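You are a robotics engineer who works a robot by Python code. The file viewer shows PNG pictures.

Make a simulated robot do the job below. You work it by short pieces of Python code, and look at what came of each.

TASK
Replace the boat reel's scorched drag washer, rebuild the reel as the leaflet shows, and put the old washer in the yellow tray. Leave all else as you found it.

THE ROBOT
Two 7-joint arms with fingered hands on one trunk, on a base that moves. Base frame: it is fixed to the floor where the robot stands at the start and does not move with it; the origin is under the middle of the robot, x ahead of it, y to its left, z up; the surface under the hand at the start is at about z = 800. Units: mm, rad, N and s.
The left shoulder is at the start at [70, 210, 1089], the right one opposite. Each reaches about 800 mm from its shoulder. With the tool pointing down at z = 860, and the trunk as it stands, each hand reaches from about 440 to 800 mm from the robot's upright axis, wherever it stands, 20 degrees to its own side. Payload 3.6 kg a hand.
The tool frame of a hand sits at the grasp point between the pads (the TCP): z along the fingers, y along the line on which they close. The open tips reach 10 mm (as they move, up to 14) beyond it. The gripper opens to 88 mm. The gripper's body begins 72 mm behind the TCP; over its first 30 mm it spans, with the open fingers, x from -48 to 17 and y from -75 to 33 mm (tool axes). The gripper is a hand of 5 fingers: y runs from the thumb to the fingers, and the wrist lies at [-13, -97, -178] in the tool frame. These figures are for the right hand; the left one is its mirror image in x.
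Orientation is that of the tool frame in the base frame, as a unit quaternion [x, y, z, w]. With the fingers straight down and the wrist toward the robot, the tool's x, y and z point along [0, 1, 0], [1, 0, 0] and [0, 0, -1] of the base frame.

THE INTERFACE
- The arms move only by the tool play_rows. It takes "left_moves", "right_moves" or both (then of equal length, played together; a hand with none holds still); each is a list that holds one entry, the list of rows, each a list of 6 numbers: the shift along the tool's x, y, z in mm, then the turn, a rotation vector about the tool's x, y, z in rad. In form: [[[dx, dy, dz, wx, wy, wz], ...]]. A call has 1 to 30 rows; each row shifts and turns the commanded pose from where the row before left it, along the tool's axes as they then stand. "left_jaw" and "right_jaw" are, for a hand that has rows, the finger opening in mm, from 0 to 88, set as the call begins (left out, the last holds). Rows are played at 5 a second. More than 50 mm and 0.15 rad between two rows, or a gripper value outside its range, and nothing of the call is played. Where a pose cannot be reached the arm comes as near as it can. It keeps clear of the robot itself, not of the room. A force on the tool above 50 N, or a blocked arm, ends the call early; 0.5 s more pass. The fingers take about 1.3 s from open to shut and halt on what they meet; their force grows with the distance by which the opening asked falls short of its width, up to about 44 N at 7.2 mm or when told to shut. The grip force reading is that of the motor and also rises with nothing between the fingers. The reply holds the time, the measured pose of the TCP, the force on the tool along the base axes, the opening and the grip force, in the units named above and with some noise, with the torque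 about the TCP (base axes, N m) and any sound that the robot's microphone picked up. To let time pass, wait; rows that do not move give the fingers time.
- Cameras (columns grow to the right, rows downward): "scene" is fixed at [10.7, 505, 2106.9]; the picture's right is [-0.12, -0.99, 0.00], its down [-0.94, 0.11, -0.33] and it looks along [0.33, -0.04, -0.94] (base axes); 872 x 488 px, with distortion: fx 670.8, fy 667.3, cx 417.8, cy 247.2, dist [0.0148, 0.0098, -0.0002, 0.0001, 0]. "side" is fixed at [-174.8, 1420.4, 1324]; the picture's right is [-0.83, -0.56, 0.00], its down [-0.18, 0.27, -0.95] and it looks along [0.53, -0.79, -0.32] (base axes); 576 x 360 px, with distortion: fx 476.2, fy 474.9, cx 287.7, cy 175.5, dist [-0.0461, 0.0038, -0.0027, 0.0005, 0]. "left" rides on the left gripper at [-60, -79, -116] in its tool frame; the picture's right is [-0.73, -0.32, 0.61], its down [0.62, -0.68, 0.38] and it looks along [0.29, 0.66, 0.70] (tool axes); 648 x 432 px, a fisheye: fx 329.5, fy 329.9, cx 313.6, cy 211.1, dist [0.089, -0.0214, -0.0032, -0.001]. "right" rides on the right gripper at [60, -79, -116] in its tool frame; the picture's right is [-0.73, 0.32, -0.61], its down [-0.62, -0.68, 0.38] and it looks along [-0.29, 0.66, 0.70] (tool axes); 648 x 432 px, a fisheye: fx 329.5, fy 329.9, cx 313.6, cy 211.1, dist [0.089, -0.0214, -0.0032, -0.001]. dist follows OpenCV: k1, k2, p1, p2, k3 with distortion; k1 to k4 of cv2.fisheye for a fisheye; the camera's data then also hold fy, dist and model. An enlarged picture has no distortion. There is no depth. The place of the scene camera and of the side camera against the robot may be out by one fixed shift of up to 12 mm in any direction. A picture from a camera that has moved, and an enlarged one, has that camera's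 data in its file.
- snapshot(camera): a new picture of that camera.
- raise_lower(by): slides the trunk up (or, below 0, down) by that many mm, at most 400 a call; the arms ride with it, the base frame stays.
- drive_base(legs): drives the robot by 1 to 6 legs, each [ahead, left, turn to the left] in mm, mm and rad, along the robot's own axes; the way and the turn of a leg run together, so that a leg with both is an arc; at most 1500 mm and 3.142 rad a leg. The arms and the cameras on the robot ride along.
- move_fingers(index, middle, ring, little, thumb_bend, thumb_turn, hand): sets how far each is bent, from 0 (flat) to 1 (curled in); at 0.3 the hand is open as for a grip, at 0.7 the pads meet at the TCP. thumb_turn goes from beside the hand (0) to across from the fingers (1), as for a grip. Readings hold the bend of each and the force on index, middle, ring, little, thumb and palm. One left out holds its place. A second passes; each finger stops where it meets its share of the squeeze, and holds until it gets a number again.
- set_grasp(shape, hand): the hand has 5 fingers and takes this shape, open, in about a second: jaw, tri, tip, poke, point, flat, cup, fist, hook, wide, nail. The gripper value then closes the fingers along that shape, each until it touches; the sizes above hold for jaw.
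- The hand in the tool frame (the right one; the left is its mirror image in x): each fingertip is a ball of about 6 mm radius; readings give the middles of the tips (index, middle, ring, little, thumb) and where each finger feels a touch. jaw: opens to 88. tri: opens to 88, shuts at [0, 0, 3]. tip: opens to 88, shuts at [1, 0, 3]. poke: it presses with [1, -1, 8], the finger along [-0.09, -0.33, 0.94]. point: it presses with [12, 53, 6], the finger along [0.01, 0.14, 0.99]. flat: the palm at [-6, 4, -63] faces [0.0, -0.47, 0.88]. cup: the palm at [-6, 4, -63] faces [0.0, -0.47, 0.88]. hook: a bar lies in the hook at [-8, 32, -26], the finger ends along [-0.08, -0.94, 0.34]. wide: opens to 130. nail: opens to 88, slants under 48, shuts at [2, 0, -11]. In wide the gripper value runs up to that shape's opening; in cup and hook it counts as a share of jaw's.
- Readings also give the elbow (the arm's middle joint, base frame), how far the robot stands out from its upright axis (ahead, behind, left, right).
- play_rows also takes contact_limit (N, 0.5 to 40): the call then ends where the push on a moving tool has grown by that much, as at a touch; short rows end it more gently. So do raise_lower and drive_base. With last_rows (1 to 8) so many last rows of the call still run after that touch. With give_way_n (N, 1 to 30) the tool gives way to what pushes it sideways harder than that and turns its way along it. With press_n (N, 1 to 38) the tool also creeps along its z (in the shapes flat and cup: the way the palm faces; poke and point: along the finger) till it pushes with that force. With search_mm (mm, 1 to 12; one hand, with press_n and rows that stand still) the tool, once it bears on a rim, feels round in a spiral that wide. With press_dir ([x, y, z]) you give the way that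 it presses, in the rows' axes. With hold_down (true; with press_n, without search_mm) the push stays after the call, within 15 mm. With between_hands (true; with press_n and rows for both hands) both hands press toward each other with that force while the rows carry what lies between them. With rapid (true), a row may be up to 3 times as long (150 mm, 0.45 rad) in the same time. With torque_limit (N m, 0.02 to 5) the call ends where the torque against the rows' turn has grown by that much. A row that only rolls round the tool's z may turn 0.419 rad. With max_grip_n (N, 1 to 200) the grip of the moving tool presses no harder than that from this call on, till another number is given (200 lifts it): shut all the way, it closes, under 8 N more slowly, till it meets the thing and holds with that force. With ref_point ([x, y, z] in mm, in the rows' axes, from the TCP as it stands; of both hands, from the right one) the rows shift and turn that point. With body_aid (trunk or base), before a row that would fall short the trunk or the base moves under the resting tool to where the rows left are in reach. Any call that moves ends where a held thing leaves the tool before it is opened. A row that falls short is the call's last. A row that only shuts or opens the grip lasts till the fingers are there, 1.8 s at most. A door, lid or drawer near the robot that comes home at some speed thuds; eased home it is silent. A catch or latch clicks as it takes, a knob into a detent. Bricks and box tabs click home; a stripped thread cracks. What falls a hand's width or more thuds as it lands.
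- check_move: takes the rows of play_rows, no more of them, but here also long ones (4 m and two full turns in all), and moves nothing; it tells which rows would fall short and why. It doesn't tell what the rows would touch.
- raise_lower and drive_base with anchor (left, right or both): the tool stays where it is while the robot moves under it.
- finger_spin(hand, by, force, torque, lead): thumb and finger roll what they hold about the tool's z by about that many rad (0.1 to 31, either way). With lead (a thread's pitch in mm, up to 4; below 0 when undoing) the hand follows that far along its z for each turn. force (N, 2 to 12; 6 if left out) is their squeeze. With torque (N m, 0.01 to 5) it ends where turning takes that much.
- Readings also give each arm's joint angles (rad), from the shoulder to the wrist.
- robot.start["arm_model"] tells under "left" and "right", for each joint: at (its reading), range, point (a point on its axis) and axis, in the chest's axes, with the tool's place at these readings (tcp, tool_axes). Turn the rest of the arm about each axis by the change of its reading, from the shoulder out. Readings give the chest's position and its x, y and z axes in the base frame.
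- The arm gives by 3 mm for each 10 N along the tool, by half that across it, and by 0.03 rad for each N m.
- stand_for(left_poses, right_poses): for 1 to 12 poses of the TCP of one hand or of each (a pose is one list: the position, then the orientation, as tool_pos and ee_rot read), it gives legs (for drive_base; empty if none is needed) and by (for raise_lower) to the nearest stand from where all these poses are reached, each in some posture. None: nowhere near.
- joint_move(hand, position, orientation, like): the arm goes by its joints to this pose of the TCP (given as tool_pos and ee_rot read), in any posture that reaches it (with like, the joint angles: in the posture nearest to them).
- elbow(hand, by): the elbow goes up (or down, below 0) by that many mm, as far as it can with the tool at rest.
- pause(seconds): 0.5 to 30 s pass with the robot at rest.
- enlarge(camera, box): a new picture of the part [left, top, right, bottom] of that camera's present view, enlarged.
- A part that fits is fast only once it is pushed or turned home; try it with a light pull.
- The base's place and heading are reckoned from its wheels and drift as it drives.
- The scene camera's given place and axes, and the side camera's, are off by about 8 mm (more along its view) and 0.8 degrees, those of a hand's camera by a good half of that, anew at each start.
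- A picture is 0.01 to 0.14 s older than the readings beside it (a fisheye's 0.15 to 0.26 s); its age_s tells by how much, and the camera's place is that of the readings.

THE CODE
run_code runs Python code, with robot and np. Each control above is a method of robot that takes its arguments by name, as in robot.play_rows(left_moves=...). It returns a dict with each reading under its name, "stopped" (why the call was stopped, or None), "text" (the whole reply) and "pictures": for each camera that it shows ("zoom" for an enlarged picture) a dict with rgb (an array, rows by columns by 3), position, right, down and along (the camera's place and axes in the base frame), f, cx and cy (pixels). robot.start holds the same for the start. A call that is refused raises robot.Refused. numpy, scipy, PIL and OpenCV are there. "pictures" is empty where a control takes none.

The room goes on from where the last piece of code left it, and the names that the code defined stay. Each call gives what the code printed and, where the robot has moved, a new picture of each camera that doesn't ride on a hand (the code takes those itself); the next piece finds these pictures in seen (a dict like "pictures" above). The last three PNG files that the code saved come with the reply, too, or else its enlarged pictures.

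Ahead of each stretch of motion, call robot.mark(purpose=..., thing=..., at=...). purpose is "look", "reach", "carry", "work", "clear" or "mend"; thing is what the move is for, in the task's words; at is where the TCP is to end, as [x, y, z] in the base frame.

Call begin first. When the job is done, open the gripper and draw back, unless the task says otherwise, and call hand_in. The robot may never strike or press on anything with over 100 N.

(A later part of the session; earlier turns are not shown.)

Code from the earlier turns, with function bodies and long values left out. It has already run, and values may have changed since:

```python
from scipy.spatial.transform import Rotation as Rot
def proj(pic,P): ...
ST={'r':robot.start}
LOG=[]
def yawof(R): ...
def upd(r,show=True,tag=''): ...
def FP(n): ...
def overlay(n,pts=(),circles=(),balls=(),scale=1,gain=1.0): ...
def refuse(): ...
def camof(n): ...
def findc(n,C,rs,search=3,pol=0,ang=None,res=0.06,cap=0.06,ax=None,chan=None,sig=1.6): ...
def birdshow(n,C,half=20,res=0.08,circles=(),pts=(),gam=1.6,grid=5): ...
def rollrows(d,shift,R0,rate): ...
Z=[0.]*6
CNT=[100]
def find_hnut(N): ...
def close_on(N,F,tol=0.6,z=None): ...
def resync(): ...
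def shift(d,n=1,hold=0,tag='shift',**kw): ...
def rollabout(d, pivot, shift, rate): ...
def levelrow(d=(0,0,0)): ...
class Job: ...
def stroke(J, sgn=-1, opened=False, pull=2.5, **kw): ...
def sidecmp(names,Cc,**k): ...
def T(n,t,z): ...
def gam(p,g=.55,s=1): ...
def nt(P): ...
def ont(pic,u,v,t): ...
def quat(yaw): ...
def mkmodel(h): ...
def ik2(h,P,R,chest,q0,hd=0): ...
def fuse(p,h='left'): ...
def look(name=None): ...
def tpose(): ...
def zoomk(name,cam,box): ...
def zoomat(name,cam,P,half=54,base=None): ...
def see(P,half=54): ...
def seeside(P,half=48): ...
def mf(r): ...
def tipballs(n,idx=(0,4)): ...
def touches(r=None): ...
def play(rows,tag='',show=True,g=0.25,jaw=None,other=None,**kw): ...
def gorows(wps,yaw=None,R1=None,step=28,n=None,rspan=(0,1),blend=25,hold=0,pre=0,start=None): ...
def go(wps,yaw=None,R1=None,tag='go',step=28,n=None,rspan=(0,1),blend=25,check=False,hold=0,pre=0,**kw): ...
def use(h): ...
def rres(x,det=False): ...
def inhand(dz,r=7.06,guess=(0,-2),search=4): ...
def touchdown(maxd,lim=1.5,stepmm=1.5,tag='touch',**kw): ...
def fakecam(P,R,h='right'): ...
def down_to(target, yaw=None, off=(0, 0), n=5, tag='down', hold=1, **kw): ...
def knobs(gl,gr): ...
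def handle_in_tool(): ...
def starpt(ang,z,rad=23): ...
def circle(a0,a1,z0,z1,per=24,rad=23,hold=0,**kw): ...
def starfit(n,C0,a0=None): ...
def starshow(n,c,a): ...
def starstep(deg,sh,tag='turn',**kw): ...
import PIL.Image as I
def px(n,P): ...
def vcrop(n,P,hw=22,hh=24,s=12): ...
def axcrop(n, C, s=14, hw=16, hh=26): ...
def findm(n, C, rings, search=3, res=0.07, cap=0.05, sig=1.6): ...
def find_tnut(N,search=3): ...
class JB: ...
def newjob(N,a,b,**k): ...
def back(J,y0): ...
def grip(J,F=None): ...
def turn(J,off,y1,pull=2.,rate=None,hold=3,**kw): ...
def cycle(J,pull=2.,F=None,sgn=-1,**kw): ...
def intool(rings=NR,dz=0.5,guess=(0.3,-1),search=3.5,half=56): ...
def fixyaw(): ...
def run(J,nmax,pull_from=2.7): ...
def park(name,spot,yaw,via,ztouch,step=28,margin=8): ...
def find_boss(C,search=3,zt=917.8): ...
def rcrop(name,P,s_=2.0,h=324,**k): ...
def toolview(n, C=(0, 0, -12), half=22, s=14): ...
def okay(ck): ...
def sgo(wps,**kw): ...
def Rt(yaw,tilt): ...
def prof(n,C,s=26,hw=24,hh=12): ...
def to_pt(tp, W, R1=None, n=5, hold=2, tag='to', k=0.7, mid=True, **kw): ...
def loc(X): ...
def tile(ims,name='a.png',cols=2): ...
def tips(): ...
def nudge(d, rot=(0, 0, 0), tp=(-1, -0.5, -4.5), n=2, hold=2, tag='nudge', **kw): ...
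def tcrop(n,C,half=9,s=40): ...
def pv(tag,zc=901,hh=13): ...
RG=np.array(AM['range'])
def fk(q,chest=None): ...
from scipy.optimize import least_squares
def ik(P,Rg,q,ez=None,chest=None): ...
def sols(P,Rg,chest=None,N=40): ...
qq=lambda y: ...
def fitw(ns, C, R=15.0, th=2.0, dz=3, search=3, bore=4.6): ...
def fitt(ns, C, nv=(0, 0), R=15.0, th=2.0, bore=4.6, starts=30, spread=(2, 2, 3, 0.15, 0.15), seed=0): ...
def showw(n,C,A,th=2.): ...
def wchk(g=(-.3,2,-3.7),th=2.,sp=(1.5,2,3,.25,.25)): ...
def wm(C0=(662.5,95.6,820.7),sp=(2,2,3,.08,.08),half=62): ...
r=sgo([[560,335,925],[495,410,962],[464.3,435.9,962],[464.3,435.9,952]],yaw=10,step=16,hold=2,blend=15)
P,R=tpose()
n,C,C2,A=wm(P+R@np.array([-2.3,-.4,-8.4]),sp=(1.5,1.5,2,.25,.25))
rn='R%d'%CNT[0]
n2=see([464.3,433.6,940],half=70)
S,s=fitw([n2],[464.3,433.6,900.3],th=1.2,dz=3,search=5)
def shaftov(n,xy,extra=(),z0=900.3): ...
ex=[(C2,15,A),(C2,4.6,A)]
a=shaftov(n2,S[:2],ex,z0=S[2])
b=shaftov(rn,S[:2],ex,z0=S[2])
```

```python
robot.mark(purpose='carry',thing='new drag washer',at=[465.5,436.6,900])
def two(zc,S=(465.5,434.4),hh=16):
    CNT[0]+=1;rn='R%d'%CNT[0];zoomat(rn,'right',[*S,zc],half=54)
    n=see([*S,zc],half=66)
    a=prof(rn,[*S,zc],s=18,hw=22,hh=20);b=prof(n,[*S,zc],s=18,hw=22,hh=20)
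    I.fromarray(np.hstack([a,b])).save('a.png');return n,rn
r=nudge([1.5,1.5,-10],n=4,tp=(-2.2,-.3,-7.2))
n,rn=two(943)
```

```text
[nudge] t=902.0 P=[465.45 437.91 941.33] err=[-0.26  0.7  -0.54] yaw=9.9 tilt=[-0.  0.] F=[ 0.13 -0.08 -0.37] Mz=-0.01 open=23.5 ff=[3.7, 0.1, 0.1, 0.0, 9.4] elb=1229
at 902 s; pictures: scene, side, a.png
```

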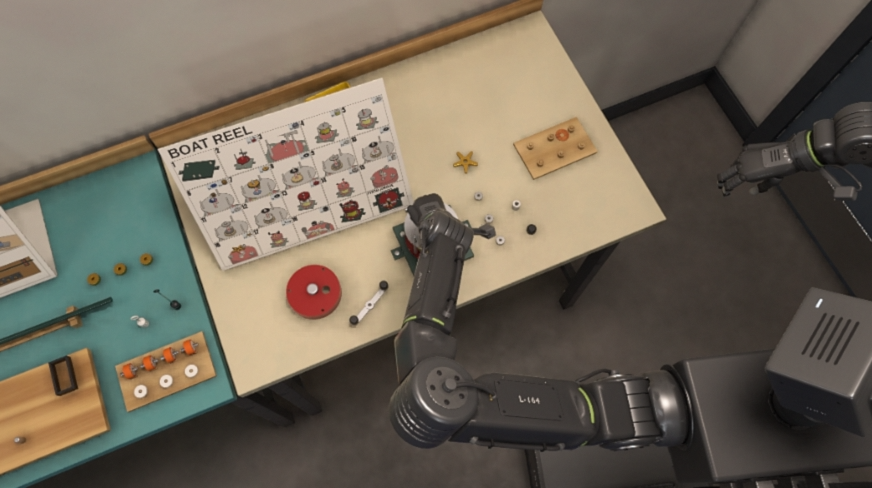

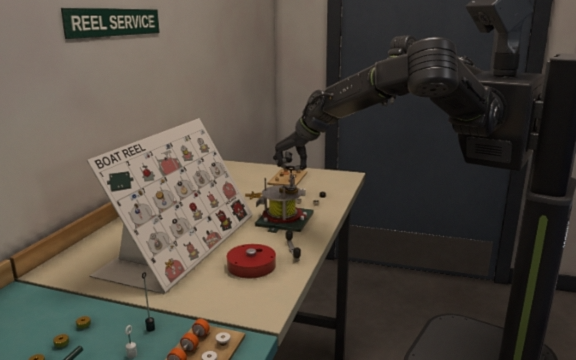

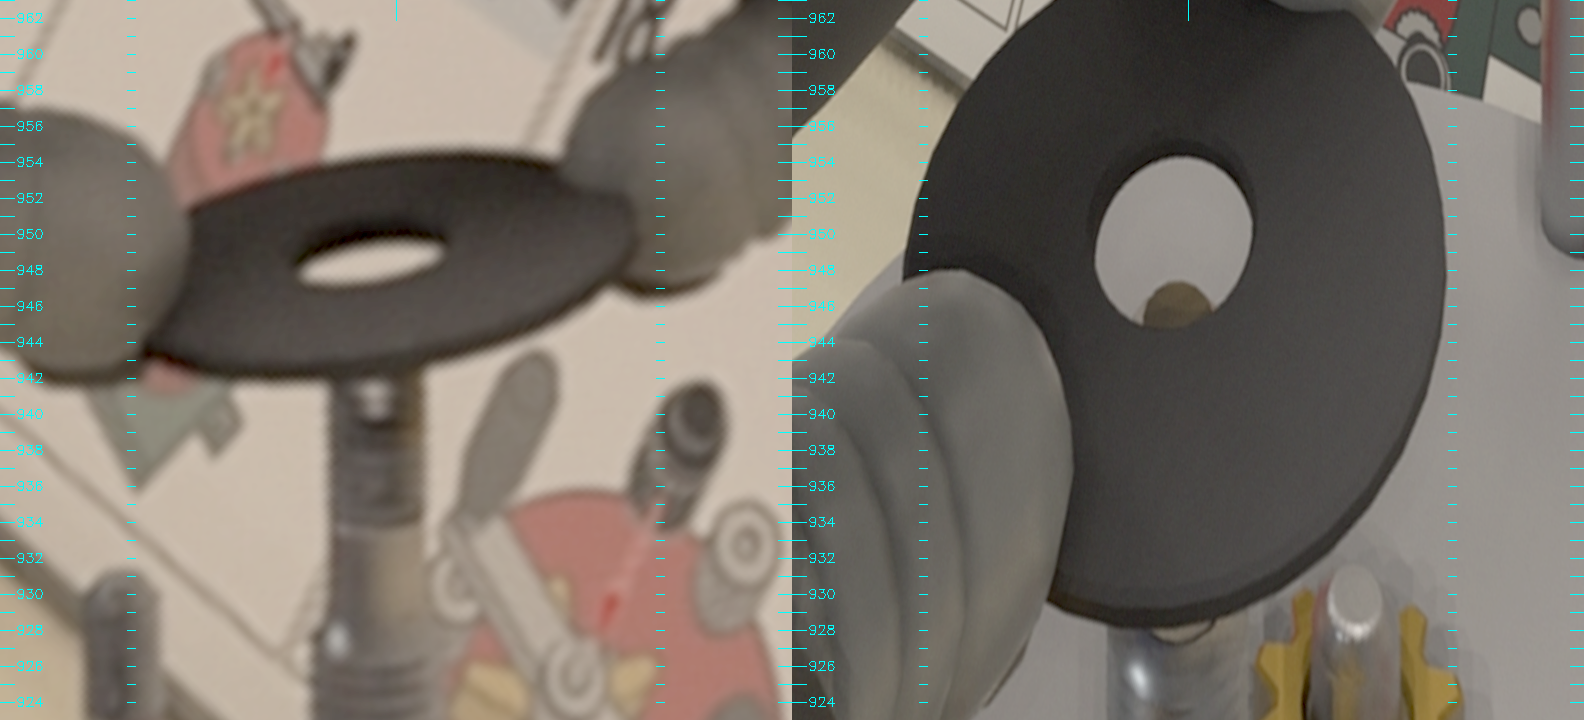

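```python
r=nudge([0.3,0,-22],n=7,tp=(-2.2,-.3,-7.2),contact_limit=1.5,hold=1)
n,rn=two(928)
tile([gam(FP(n)),gam(FP(rn))],'b.png',cols=2)
```

```text
[nudge] t=904.0 P=[466.23 437.38 920.05] err=[ 0.28 -0.    0.32] yaw=10.0 tilt=[-1.  0.] F=[-0.5  0.6 -0.9] Mz=-0.02 open=23.3 ff=[4.8, 0.0, 0.0, 0.1, 10.7] elb=1219
at 904 s; pictures: scene, side, a.png, b.png
```

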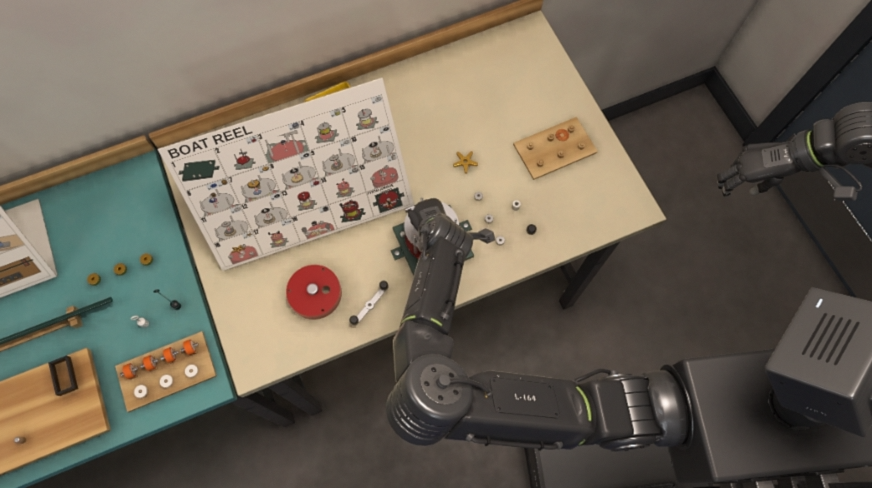

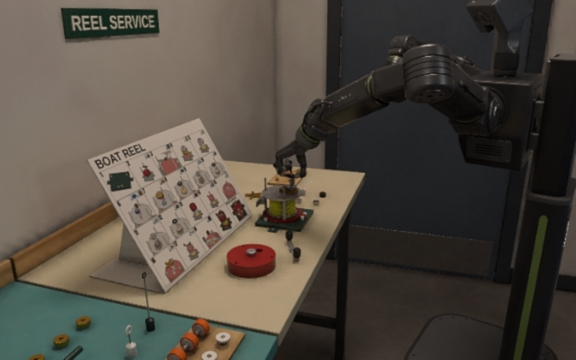

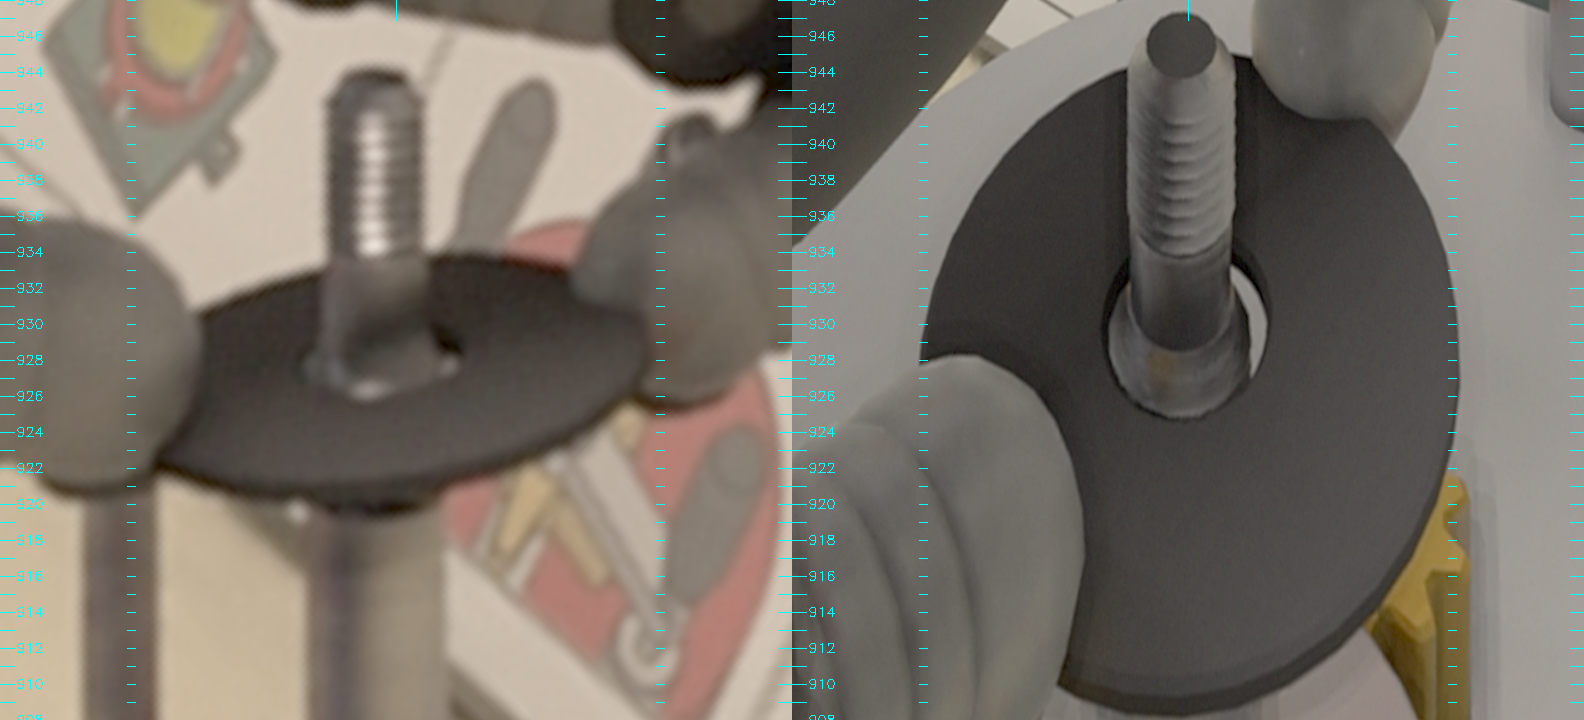

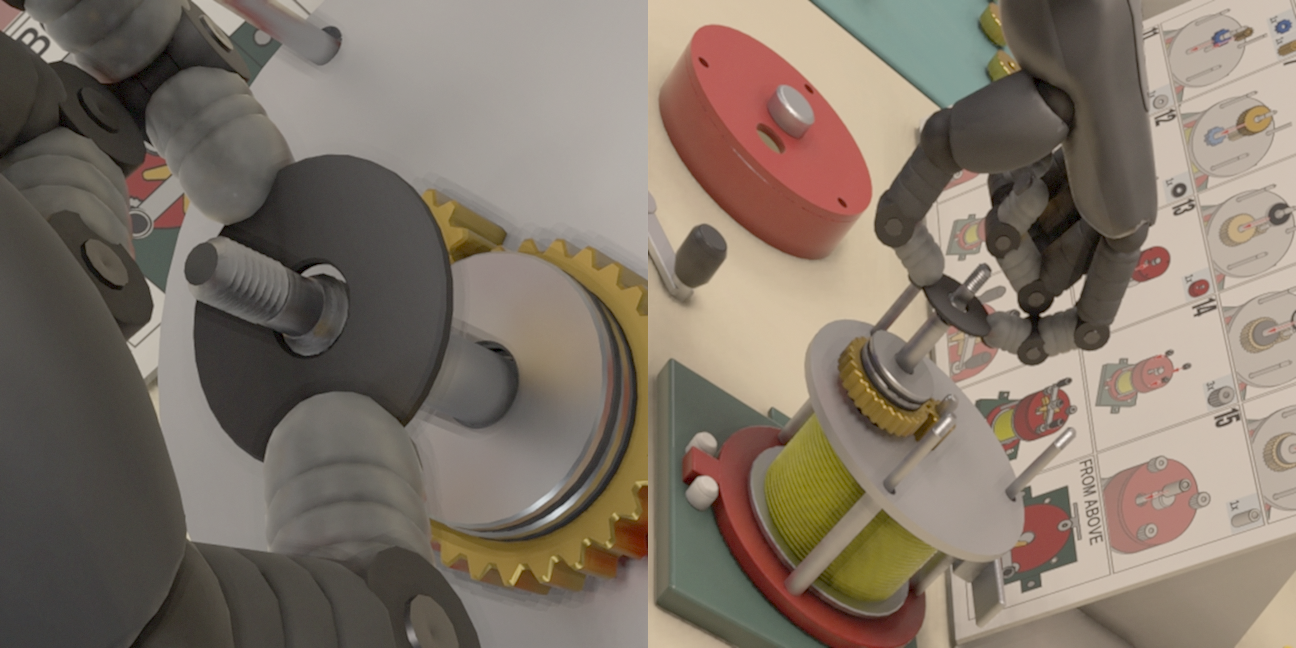

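```python
r=nudge([-0.4,0.2,-11],n=4,tp=(-2.2,-.3,-7.2),contact_limit=2,hold=0)
if not r['stopped']:
    robot.mark(purpose='clear',thing='new drag washer',at=[465.6,437.6,909])
    r=play([Z,Z,Z],jaw=34,tag='open')
n,rn=two(908)
tile([gam(FP(n)),gam(FP(rn))],'b.png',cols=2)
```

```text
[nudge] t=905.4 P=[465.75 437.38 909.28] err=[ 0.13 -0.21  0.47] yaw=9.9 tilt=[-1. -0.] F=[-0.1 -0.5  1.6] Mz=-0.01 open=23.3 ff=[4.9, 0.1, 0.0, 0.1, 11.1] elb=1210 
[open] t=907.1 P=[465.77 437.72 909.06] err=[0.16 0.14 0.25] yaw=9.9 tilt=[-1. -0.] F=[ 0.17 -0.38  0.38] Mz=0.0 open=33.3 ff=[0.0, 0.0, 0.0, 0.1, 0.0] elb=1210
at 907 s; pictures: scene, side, a.png, b.png
```

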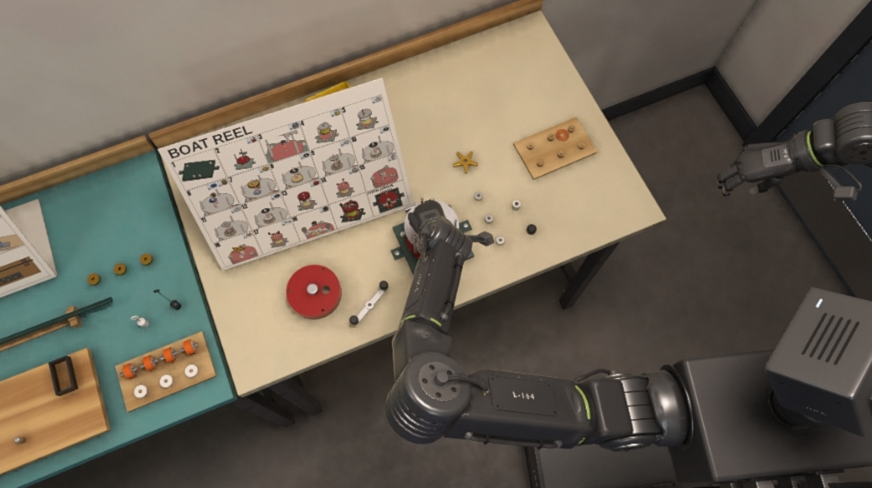

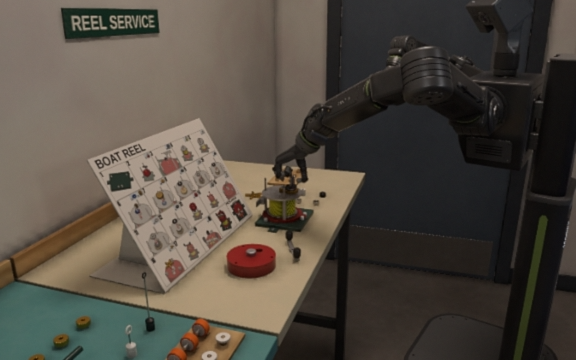

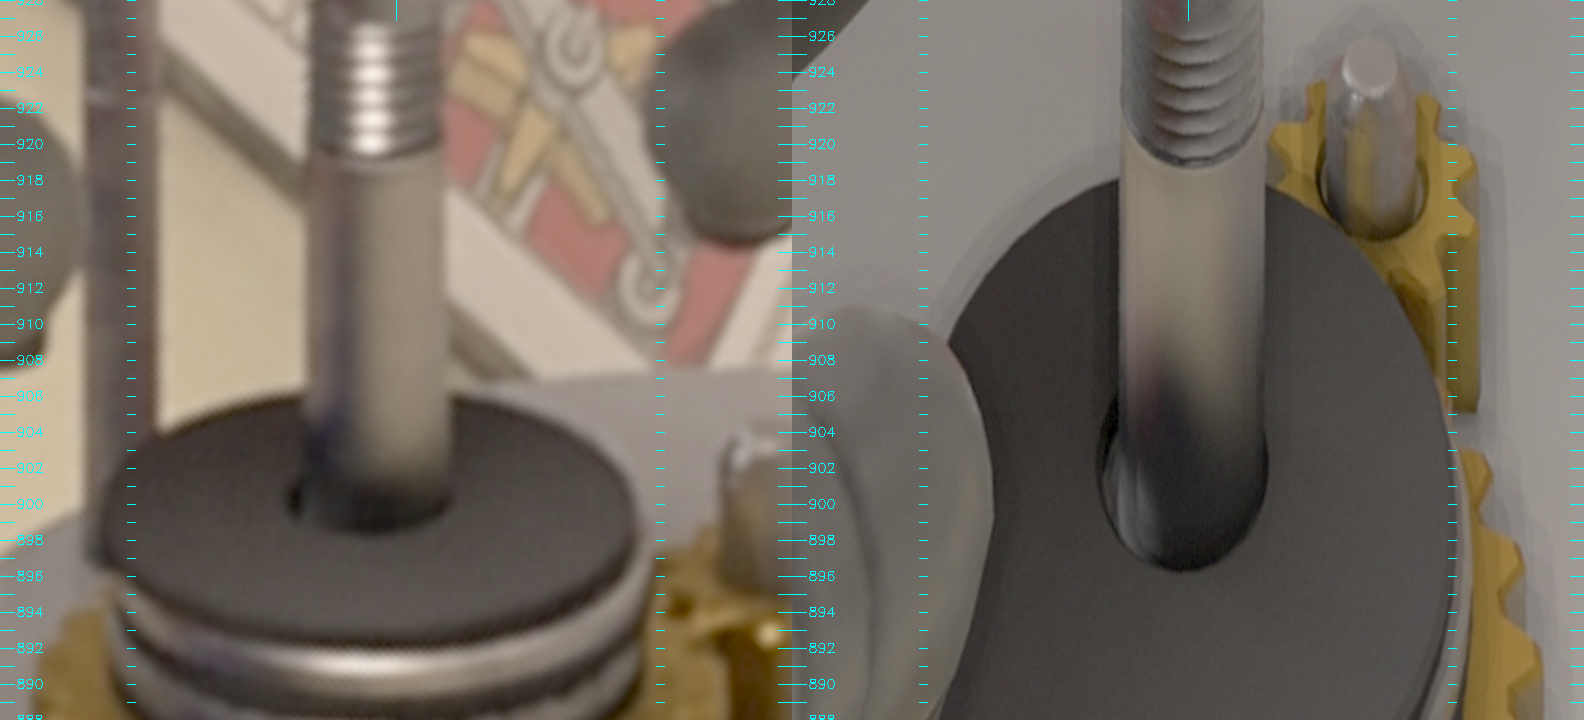

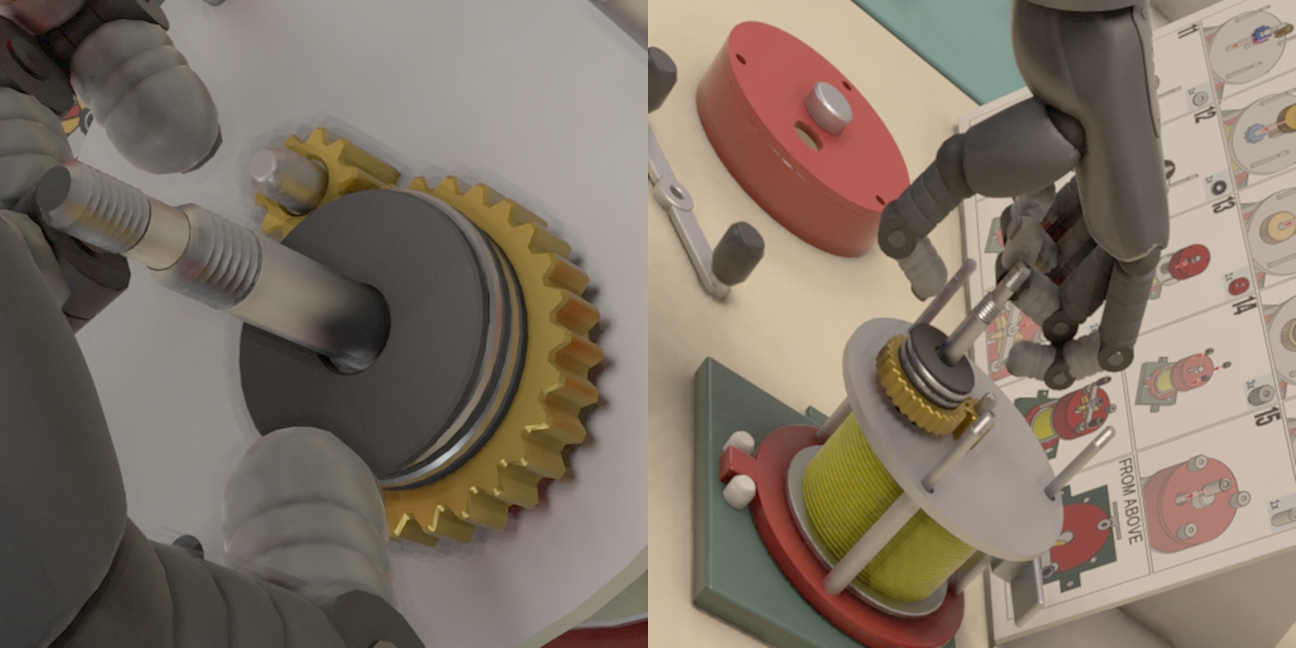

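```python
print(len(LOG),type(LOG[0]),len(LOG[0]))
idx=[i for i,l in enumerate(LOG) if 'left_tool_pos' in l[1] and l[1]['left_tool_pos'][1]>640 and l[1]['left_tool_pos'][2]<840]
print(idx)
i0=idx[-1]
for i in range(i0-22,i0+4):
    t,r_=LOG[i][0],LOG[i][1]
    Rq=Rot.from_quat(r_['left_ee_rot']).as_matrix()
    print(i,t,r_['time_s'],r_['left_tool_pos'],round(np.degrees(yawof(Rq)),1),np.round(Rq[:2,2]*1000),r_['left_shape'],r_['left_opening'],r_['left_finger forces'][0],r_['left_finger forces'][4],r_['left_joint angles'],r_['left_elbow'][2],r_['stopped'])
print(ST['r']['left_joint angles'],RG)
```

```text
377 <class 'tuple'> 2
[280, 281, 282, 283]
261 toCover 686.0 [486.3, 438.6, 961.5] -45.2 [ 0. -6.] tri 23.7 0.0 0.0 [-0.648, 1.747, 0.649, 1.538, 2.175, -1.096, -0.826] 1136.0 None
262  687.0 [486.6, 438.6, 961.5] -45.2 [ 0. -6.] wide 129.4 0.0 0.0 [-0.649, 1.749, 0.649, 1.536, 2.176, -1.096, -0.826] 1136.0 None
263  687.9 [486.5, 438.7, 961.5] -45.0 [-2. -5.] tri 87.8 0.0 0.1 [-0.648, 1.749, 0.649, 1.538, 2.176, -1.096, -0.826] 1136.0 None
264 down 691.5 [491.5, 441.6, 923.5] -45.0 [-1.  2.] tri 30.7 0.0 0.1 [-0.738, 1.763, 0.62, 1.524, 2.211, -0.997, -0.897] 1135.1 None
265 touch 693.4 [491.6, 443.5, 918.3] -45.2 [-3.  1.] tri 31.0 0.0 0.0 [-0.756, 1.766, 0.616, 1.518, 2.22, -0.979, -0.913] 1132.9 stopped in row 6 (left hand): the force on the tool changed by as much as was asked; the commanded pose now lies on the row's line, as far along as the tool got
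266 close 695.0 [492.2, 439.9, 924.3] -45.0 [3. 3.] tri 2.3 0.9 0.9 [-0.747, 1.772, 0.621, 1.515, 2.222, -0.988, -0.906] 1132.8 None
267 lift 697.3 [493.1, 442.9, 926.1] -45.0 [ 1. -2.] tri 0.0 0.0 0.0 [-0.737, 1.765, 0.621, 1.518, 2.217, -0.995, -0.899] 1133.5 stopped in row 4 (left hand): the force on the tool changed by as much as was asked; the commanded pose now lies on the row's line, as far along as the tool got
268 open 698.4 [491.3, 442.8, 926.2] -45.0 [1. 7.] tri 28.3 0.0 0.0 [-0.726, 1.759, 0.618, 1.529, 2.199, -0.998, -0.888] 1133.5 None
269 down 699.9 [487.5, 441.0, 917.4] -45.0 [4. 6.] tri 28.1 1.0 0.0 [-0.733, 1.749, 0.609, 1.543, 2.192, -0.979, -0.89] 1131.4 None
270 close16 701.4 [487.4, 440.6, 920.6] -45.0 [4. 6.] tri 18.4 1.0 5.3 [-0.731, 1.751, 0.611, 1.541, 2.192, -0.983, -0.89] 1131.4 None
271 up 702.6 [490.3, 442.4, 935.6] -45.1 [-8. -1.] tri 30.7 0.0 0.0 [-0.707, 1.763, 0.62, 1.518, 2.208, -1.03, -0.88] 1134.0 None
272  703.5 [490.2, 442.3, 935.5] -45.1 [-8. -1.] nail 87.4 0.0 0.0 [-0.707, 1.763, 0.62, 1.52, 2.206, -1.03, -0.88] 1134.0 None
273 down 706.7 [488.5, 441.4, 924.1] -45.0 [-0.  6.] nail 32.6 0.0 0.1 [-0.716, 1.749, 0.609, 1.541, 2.19, -0.997, -0.885] 1131.5 None
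274 down 708.2 [491.4, 440.8, 908.0] -58.1 [-4. -1.] nail 32.6 0.0 0.0 [-0.883, 1.85, 0.658, 1.395, 2.41, -1.079, -1.236] 1142.9 None
275 press 709.4 [491.5, 442.2, 904.1] -58.1 [-6.  0.] nail 32.7 1.2 0.0 [-0.895, 1.848, 0.656, 1.395, 2.414, -1.068, -1.246] 1141.3 None
276 close 711.3 [491.6, 442.2, 903.7] -58.1 [-1. -2.] nail 17.5 8.1 6.5 [-0.897, 1.848, 0.656, 1.393, 2.416, -1.068, -1.248] 1139.1 None
277 lift 713.2 [491.0, 443.1, 909.0] -58.0 [-4. -1.] nail 16.7 5.9 5.7 [-0.874, 1.843, 0.656, 1.4, 2.403, -1.082, -1.232] 1140.1 None
278 lift 716.1 [491.5, 441.6, 978.4] -58.0 [-4. -1.] nail 16.7 6.4 6.2 [-0.726, 1.862, 0.679, 1.375, 2.372, -1.232, -1.129] 1157.3 None
279 carry 719.9 [421.1, 633.8, 937.1] -46.8 [ 4. 10.] nail 16.7 6.9 6.9 [-0.749, 1.902, 0.199, 0.737, 2.819, -1.401, -1.67] 1152.9 None
280 carry 723.1 [401.8, 694.2, 830.9] 10.2 [ 2. -1.] nail 16.9 6.5 6.4 [-0.356, 1.292, 0.494, 1.129, 1.555, -0.972, -0.463] 1018.4 None
281 touch 725.0 [401.7, 693.0, 823.8] 10.2 [ 2. -1.] nail 17.1 7.1 7.2 [-0.333, 1.286, 0.459, 1.115, 1.56, -0.956, -0.475] 1017.5 stopped in row 7 (left hand): the force on the tool changed by as much as was asked; the commanded pose now lies on the row's line, as far along as the tool got
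282 settle 725.6 [400.4, 693.2, 823.9] 10.2 [ 2. -1.] nail 17.1 7.3 7.1 [-0.337, 1.285, 0.463, 1.119, 1.559, -0.956, -0.473] 1017.5 None
283 open 727.4 [400.4, 693.2, 823.6] 10.2 [3. 0.] nail 32.4 1.5 0.2 [-0.332, 1.285, 0.456, 1.115, 1.56, -0.955, -0.475] 1016.4 None
284 toSleeve 732.3 [464.2, 435.7, 937.7] -15.1 [ -35. -138.] nail 32.9 0.0 0.0 [-0.452, 1.496, 0.56, 1.78, 1.719, -1.054, -0.087] 1078.0 None
285 to 734.1 [465.1, 436.1, 904.7] -15.1 [ -35. -138.] nail 24.1 0.1 0.0 [-0.482, 1.48, 0.494, 1.784, 1.7, -0.965, -0.108] 1072.0 None
286 lower 734.7 [464.5, 434.4, 903.1] -15.1 [ -35. -138.] nail 24.1 0.0 0.1 [-0.483, 1.482, 0.489, 1.787, 1.696, -0.958, -0.106] 1072.0 None
[-0.07, 2.0, -0.271, 2.007, 1.297, -0.586, 0.89] [[-1.15  2.97]
 [-0.4   2.57]
 [-2.57  2.57]
 [ 0.03  2.51]
 [-2.86  2.86]
 [-1.41  1.41]
 [-3.    3.  ]]
at 907 s; pictures: none, as the robot has not moved
```

```python
robot.mark(purpose='clear',thing='new drag washer',at=[465,442,965])
r=sgo([[465.6,439,925],[465,442,965]],step=16,hold=2,blend=5)
ST3={'left':[458,477.5,916.5],'right':[482.7,395.5,916.5],'far':[535,455,916.5]}
NS={}
for k,p in ST3.items():
    NS[k]=see(p,half=54)
CNT[0]+=1;rn='R%d'%CNT[0];zoomat(rn,'right',[490,442,905],half=54)
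tile([gam(overlay(NS[k],circles=[(p,2.5),([p[0],p[1],p[2]-10],2.5)])) for k,p in ST3.items()]+[gam(overlay(rn,circles=[(p,2.5) for p in ST3.values()]))],'a.png',cols=2)
I.fromarray(gam(FP(ST['pic']))).save('b.png')
```

```text
[go] t=908.8 P=[464.58 442.52 964.64] err=[-0.42  0.52 -0.36] yaw=9.9 tilt=[-1. -0.] F=[-0.06 -0.2   0.33] Mz=-0.03 open=33.3 ff=[0.1, 0.0, 0.0, 0.1, 0.0] elb=1240
at 909 s; pictures: scene, side, a.png, b.png
```

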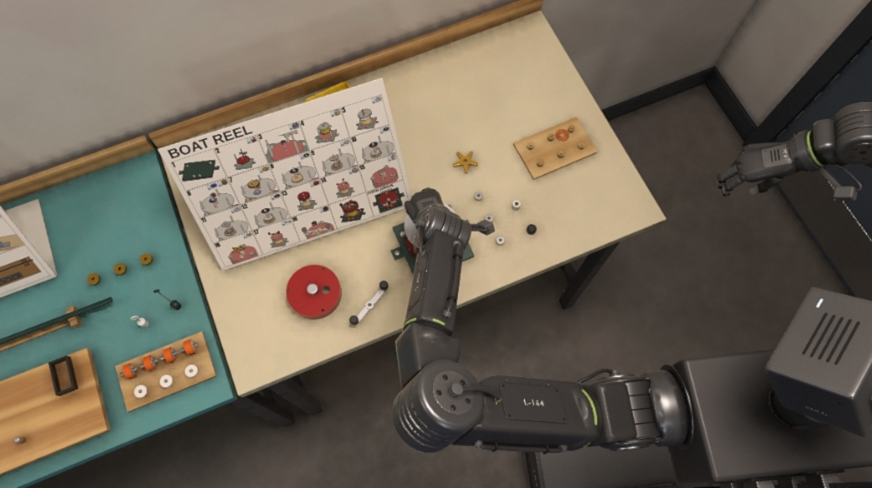

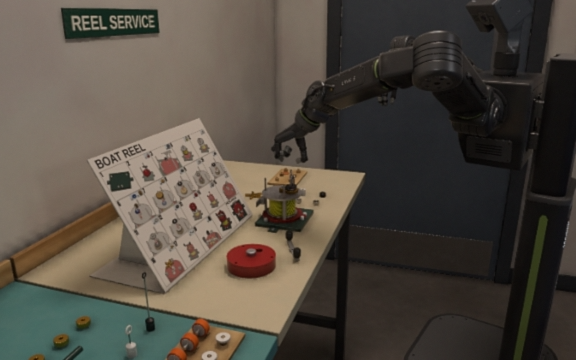

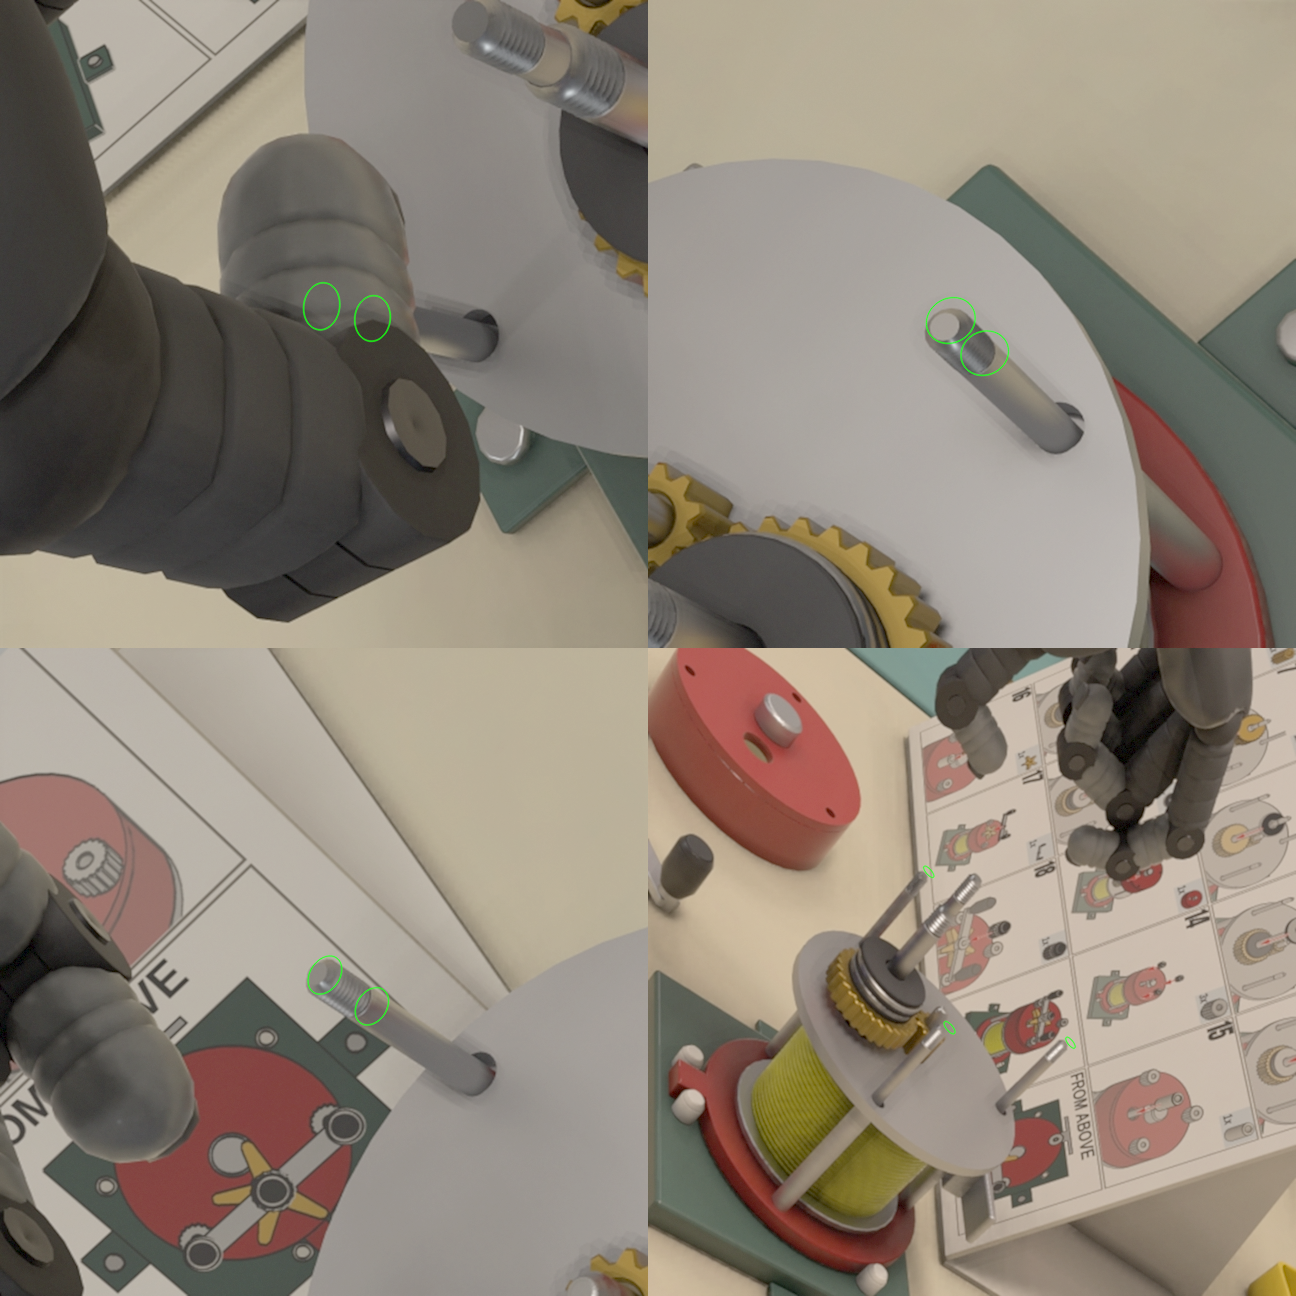

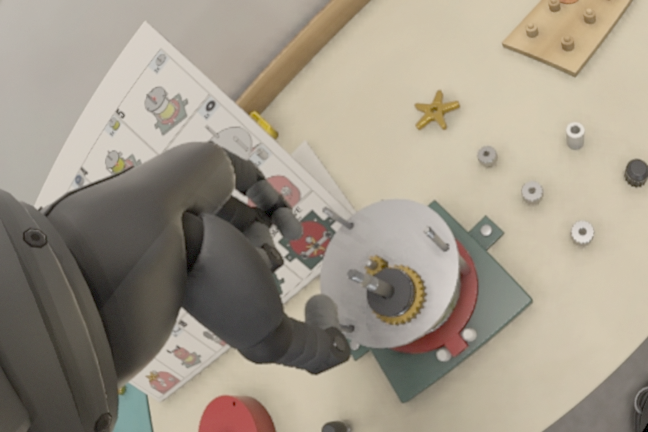

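```python
import types
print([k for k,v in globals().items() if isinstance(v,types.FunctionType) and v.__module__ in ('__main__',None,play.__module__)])
def onz(n,uv,z,X0=(490,440)):
    q=FP(n);s=least_squares(lambda x:proj(q,[x[0],x[1],z])[0]-np.array(uv,float),np.array(X0,float));return np.r_[s.x,z]
sr=onz(NS['right'],(296,326),916.5);sf=onz(NS['far'],(321,325),916.5);sh=onz(NS['left'],(470,21),945.5)
print(sr,sf,sh,np.linalg.norm(sr-sf),np.degrees(np.arctan2(*(sf-sr)[[1,0]])))
for wps in ([[445,520,965],[405,680,900],[401,693,862]],):
    for yaw in (10,25,40): print(yaw,go(wps,yaw=yaw,check=True,step=28))
```

```text
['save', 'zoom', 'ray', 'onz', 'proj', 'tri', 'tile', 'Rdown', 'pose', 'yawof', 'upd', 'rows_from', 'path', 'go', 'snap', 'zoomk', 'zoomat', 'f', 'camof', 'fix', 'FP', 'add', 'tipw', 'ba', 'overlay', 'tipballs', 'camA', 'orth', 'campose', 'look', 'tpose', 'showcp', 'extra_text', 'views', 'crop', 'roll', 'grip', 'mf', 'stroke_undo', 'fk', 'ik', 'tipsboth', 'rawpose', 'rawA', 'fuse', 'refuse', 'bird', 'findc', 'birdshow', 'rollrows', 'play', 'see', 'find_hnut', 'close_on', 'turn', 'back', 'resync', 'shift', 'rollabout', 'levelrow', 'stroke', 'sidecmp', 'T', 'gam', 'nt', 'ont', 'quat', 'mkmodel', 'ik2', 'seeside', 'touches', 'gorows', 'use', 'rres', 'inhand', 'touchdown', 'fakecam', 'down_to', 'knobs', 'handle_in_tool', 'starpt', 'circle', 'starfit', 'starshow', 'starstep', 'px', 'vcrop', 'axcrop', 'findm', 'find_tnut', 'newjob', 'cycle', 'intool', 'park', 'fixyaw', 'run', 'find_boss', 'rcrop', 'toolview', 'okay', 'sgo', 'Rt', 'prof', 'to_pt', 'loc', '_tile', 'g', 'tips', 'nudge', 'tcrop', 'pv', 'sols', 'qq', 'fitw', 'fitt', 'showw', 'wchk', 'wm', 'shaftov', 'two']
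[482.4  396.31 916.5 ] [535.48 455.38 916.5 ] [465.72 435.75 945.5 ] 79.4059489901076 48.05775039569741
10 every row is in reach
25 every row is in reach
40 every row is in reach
at 909 s; pictures: scene, side
```

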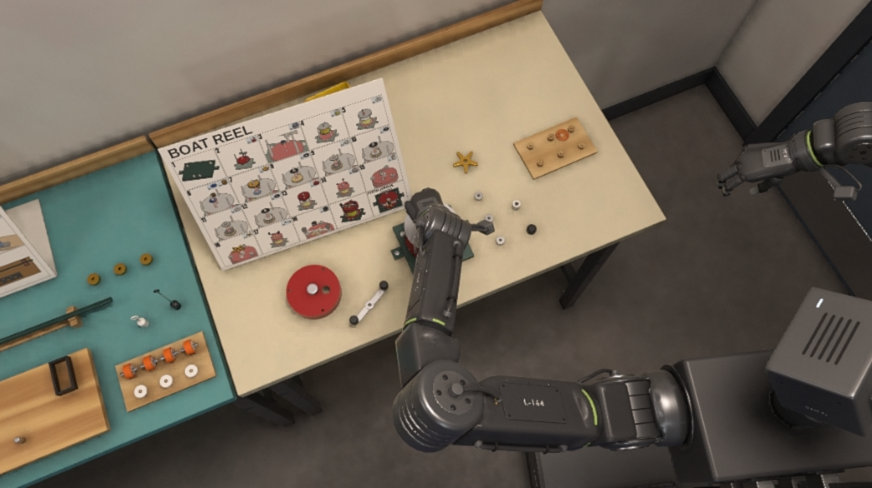

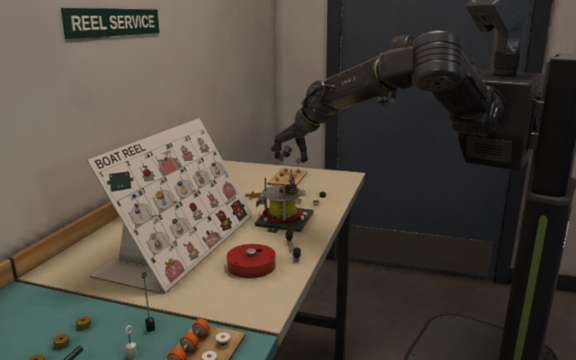

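```python
pxz=onz
robot.mark(purpose='reach',thing='red cover',at=[401,694,824])
r=sgo([[445,520,962],[405,680,895],[401,694,850]],yaw=22,step=28,hold=2,jaw=33)
print(r['left_joint angles'])
KB,s,n=find_boss([400.5,692],search=6,zt=837.5);print(KB,s,loc(KB))
n2=see([*KB[:2],830],half=110)
tile([gam(overlay(n,circles=[(KB+[0,0,-1.6],10.8),(KB+[0,0,-7.5],11),(KB,9.1)])),gam(FP(n2))],'a.png',cols=2)
```

```text
[go] t=912.5 P=[400.51 693.83 849.87] err=[-0.49 -0.17 -0.13] yaw=22.1 tilt=[3. 2.] F=[ 0.06  0.31 -0.07] Mz=-0.04 open=33.3 ff=[0.1, 0.1, 0.1, 0.0, 0.0] elb=1131 
[0.457, 1.745, -0.934, 1.26, 1.995, -0.536, -0.173]
[402.5  692.32 837.5 ] 0.42 [-2.16  1.22 12.37]
at 913 s; pictures: scene, side, a.png
```

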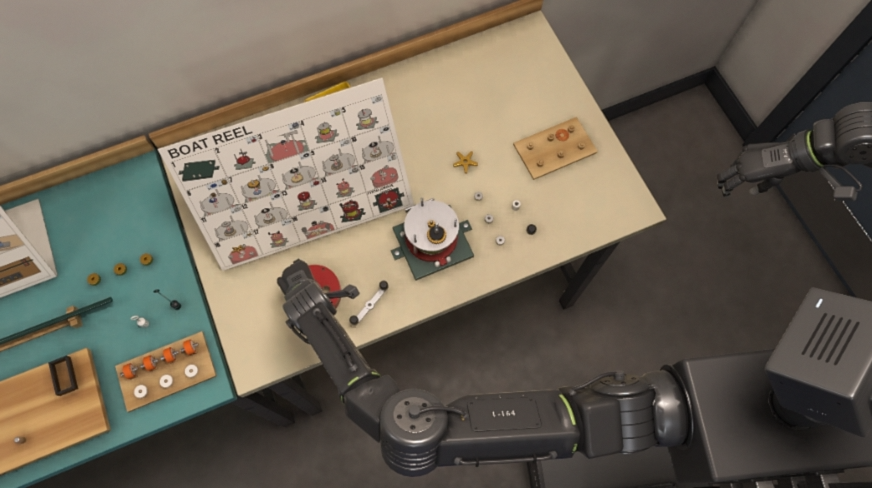

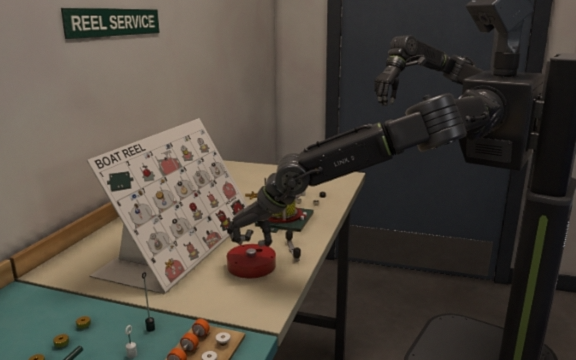

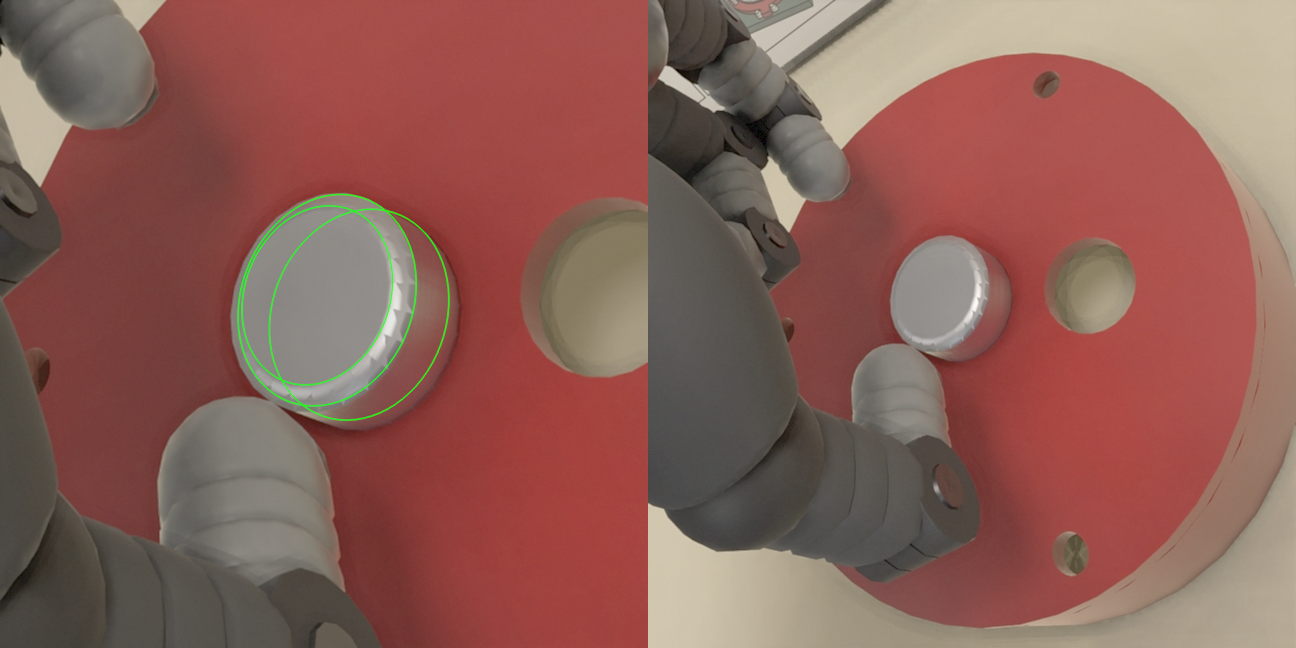

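```python
for z in (828,829.5,831,832.5):
    h1=pxz(n2,(398,84),z,(400,690));h2=pxz(n2,(422,553),z,(400,690));h3=pxz(n2,(442,285),z,(400,690))
    a,ra,sa=findc(n2,h1,np.arange(2.4,3.6,.1),search=1.5);b,rb,sb=findc(n2,h2,np.arange(2.4,3.6,.1),search=1.5);c,rc,sc_=findc(n2,h3,np.arange(8,9.8,.1),search=1.5)
    m=(a+b)/2;d=a-b;ax=np.array([-d[1],d[0],0])/np.linalg.norm(d)
    cen=m+ax*47.1*np.cos(np.radians(65))
    o,ro,so=findc(n2,cen,np.arange(51,56,.2),search=2,res=.15)
    print(z,np.round(a,1),ra,np.round(b,1),rb,np.round(c,1),rc,'dist',round(np.linalg.norm(d),1),'axis',round(np.degrees(np.arctan2(ax[1],ax[0])),1),'cen',np.round(cen,1),'outer',np.round(o,1),ro,so,'shaft',round(np.linalg.norm(c-cen),1))
for yaw in (-46,-58,-30):
    print(yaw,go([[401,694,880],[420,620,950],[470,480,975],[490.5,442.5,975]],yaw=yaw,check=True,step=24,rspan=(0.25,1)))
```

```text
828 [443.2 668.4 828. ] 3.0 [357.1 675.9 828. ] 3.14 [399.6 665.9 828. ] 8.73 dist 86.3 axis 85.0 cen [401.9 692.  828. ] outer [401.9 692.2 828. ] 54.72 0.73 shaft 26.2
829.5 [442.2 667.7 829.5] 2.97 [357.  675.1 829.5] 3.13 [399.1 665.2 829.5] 8.63 dist 85.4 axis 85.1 cen [401.3 691.3 829.5] outer [401.3 691.3 829.5] 54.12 0.73 shaft 26.1
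831 [441.1 667.1 831. ] 2.93 [356.9 674.4 831. ] 3.1 [398.5 664.6 831. ] 8.56 dist 84.5 axis 85.1 cen [400.8 690.6 831. ] outer [400.7 690.4 831. ] 53.57 0.73 shaft 26.0
832.5 [440.1 666.4 832.5] 2.9 [356.8 673.7 832.5] 3.04 [397.9 664.  832.5] 8.47 dist 83.6 axis 85.0 cen [400.2 689.9 832.5] outer [400.1 689.4 832.5] 52.92 0.73 shaft 26.0
-46 every row is in reach
-58 every row is in reach
-30 every row is in reach
at 913 s; pictures: scene, side
```

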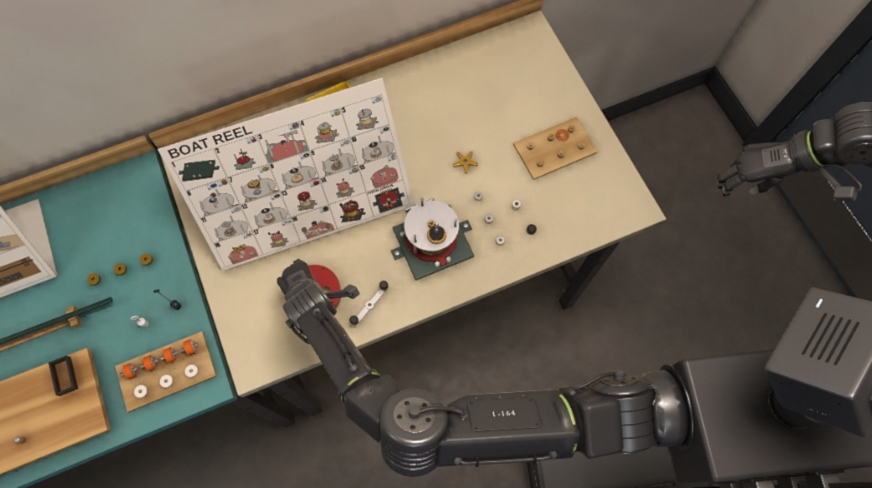

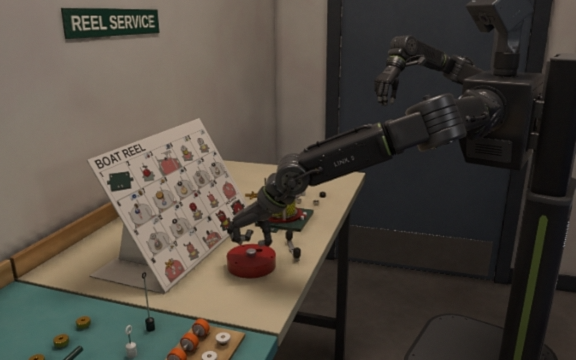

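```python
robot.mark(purpose='reach',thing='red cover',at=[401.1,693.3,824])
r=down_to([401.1,693.3,827.5],yaw=22,n=4,hold=0)
r=play([Z]*4,tag='press',press_n=3)
print(r['left_touch'])
P,R=tpose();print('knob in tool',loc([401.2,691.2,830]))
n=see([401.2,691.2,835],half=70);I.fromarray(gam(FP(n))).save('a.png')
```

```text
[down] t=913.8 P=[401.13 694.56 827.49] err=[-0.23  1.17 -0.08] yaw=22.2 tilt=[3. 1.] F=[0.3 0.7 0. ] Mz=-0.01 open=33.3 ff=[0.0, 0.0, 0.1, 0.0, 0.0] elb=1115 
[press] t=914.7 P=[400.44 693.46 826.02] err=[-0.86 -0.22 -1.53] yaw=22.3 tilt=[4. 3.] F=[0.24 0.41 1.36] Mz=0.02 open=33.7 ff=[2.9, 0.1, 0.0, 0.1, 0.1] elb=1117 
[[-4.7, 20.6, -4.1], None, None, None, None]
knob in tool [-2.37 -0.13 -3.98]
at 915 s; pictures: scene, side, a.png
```

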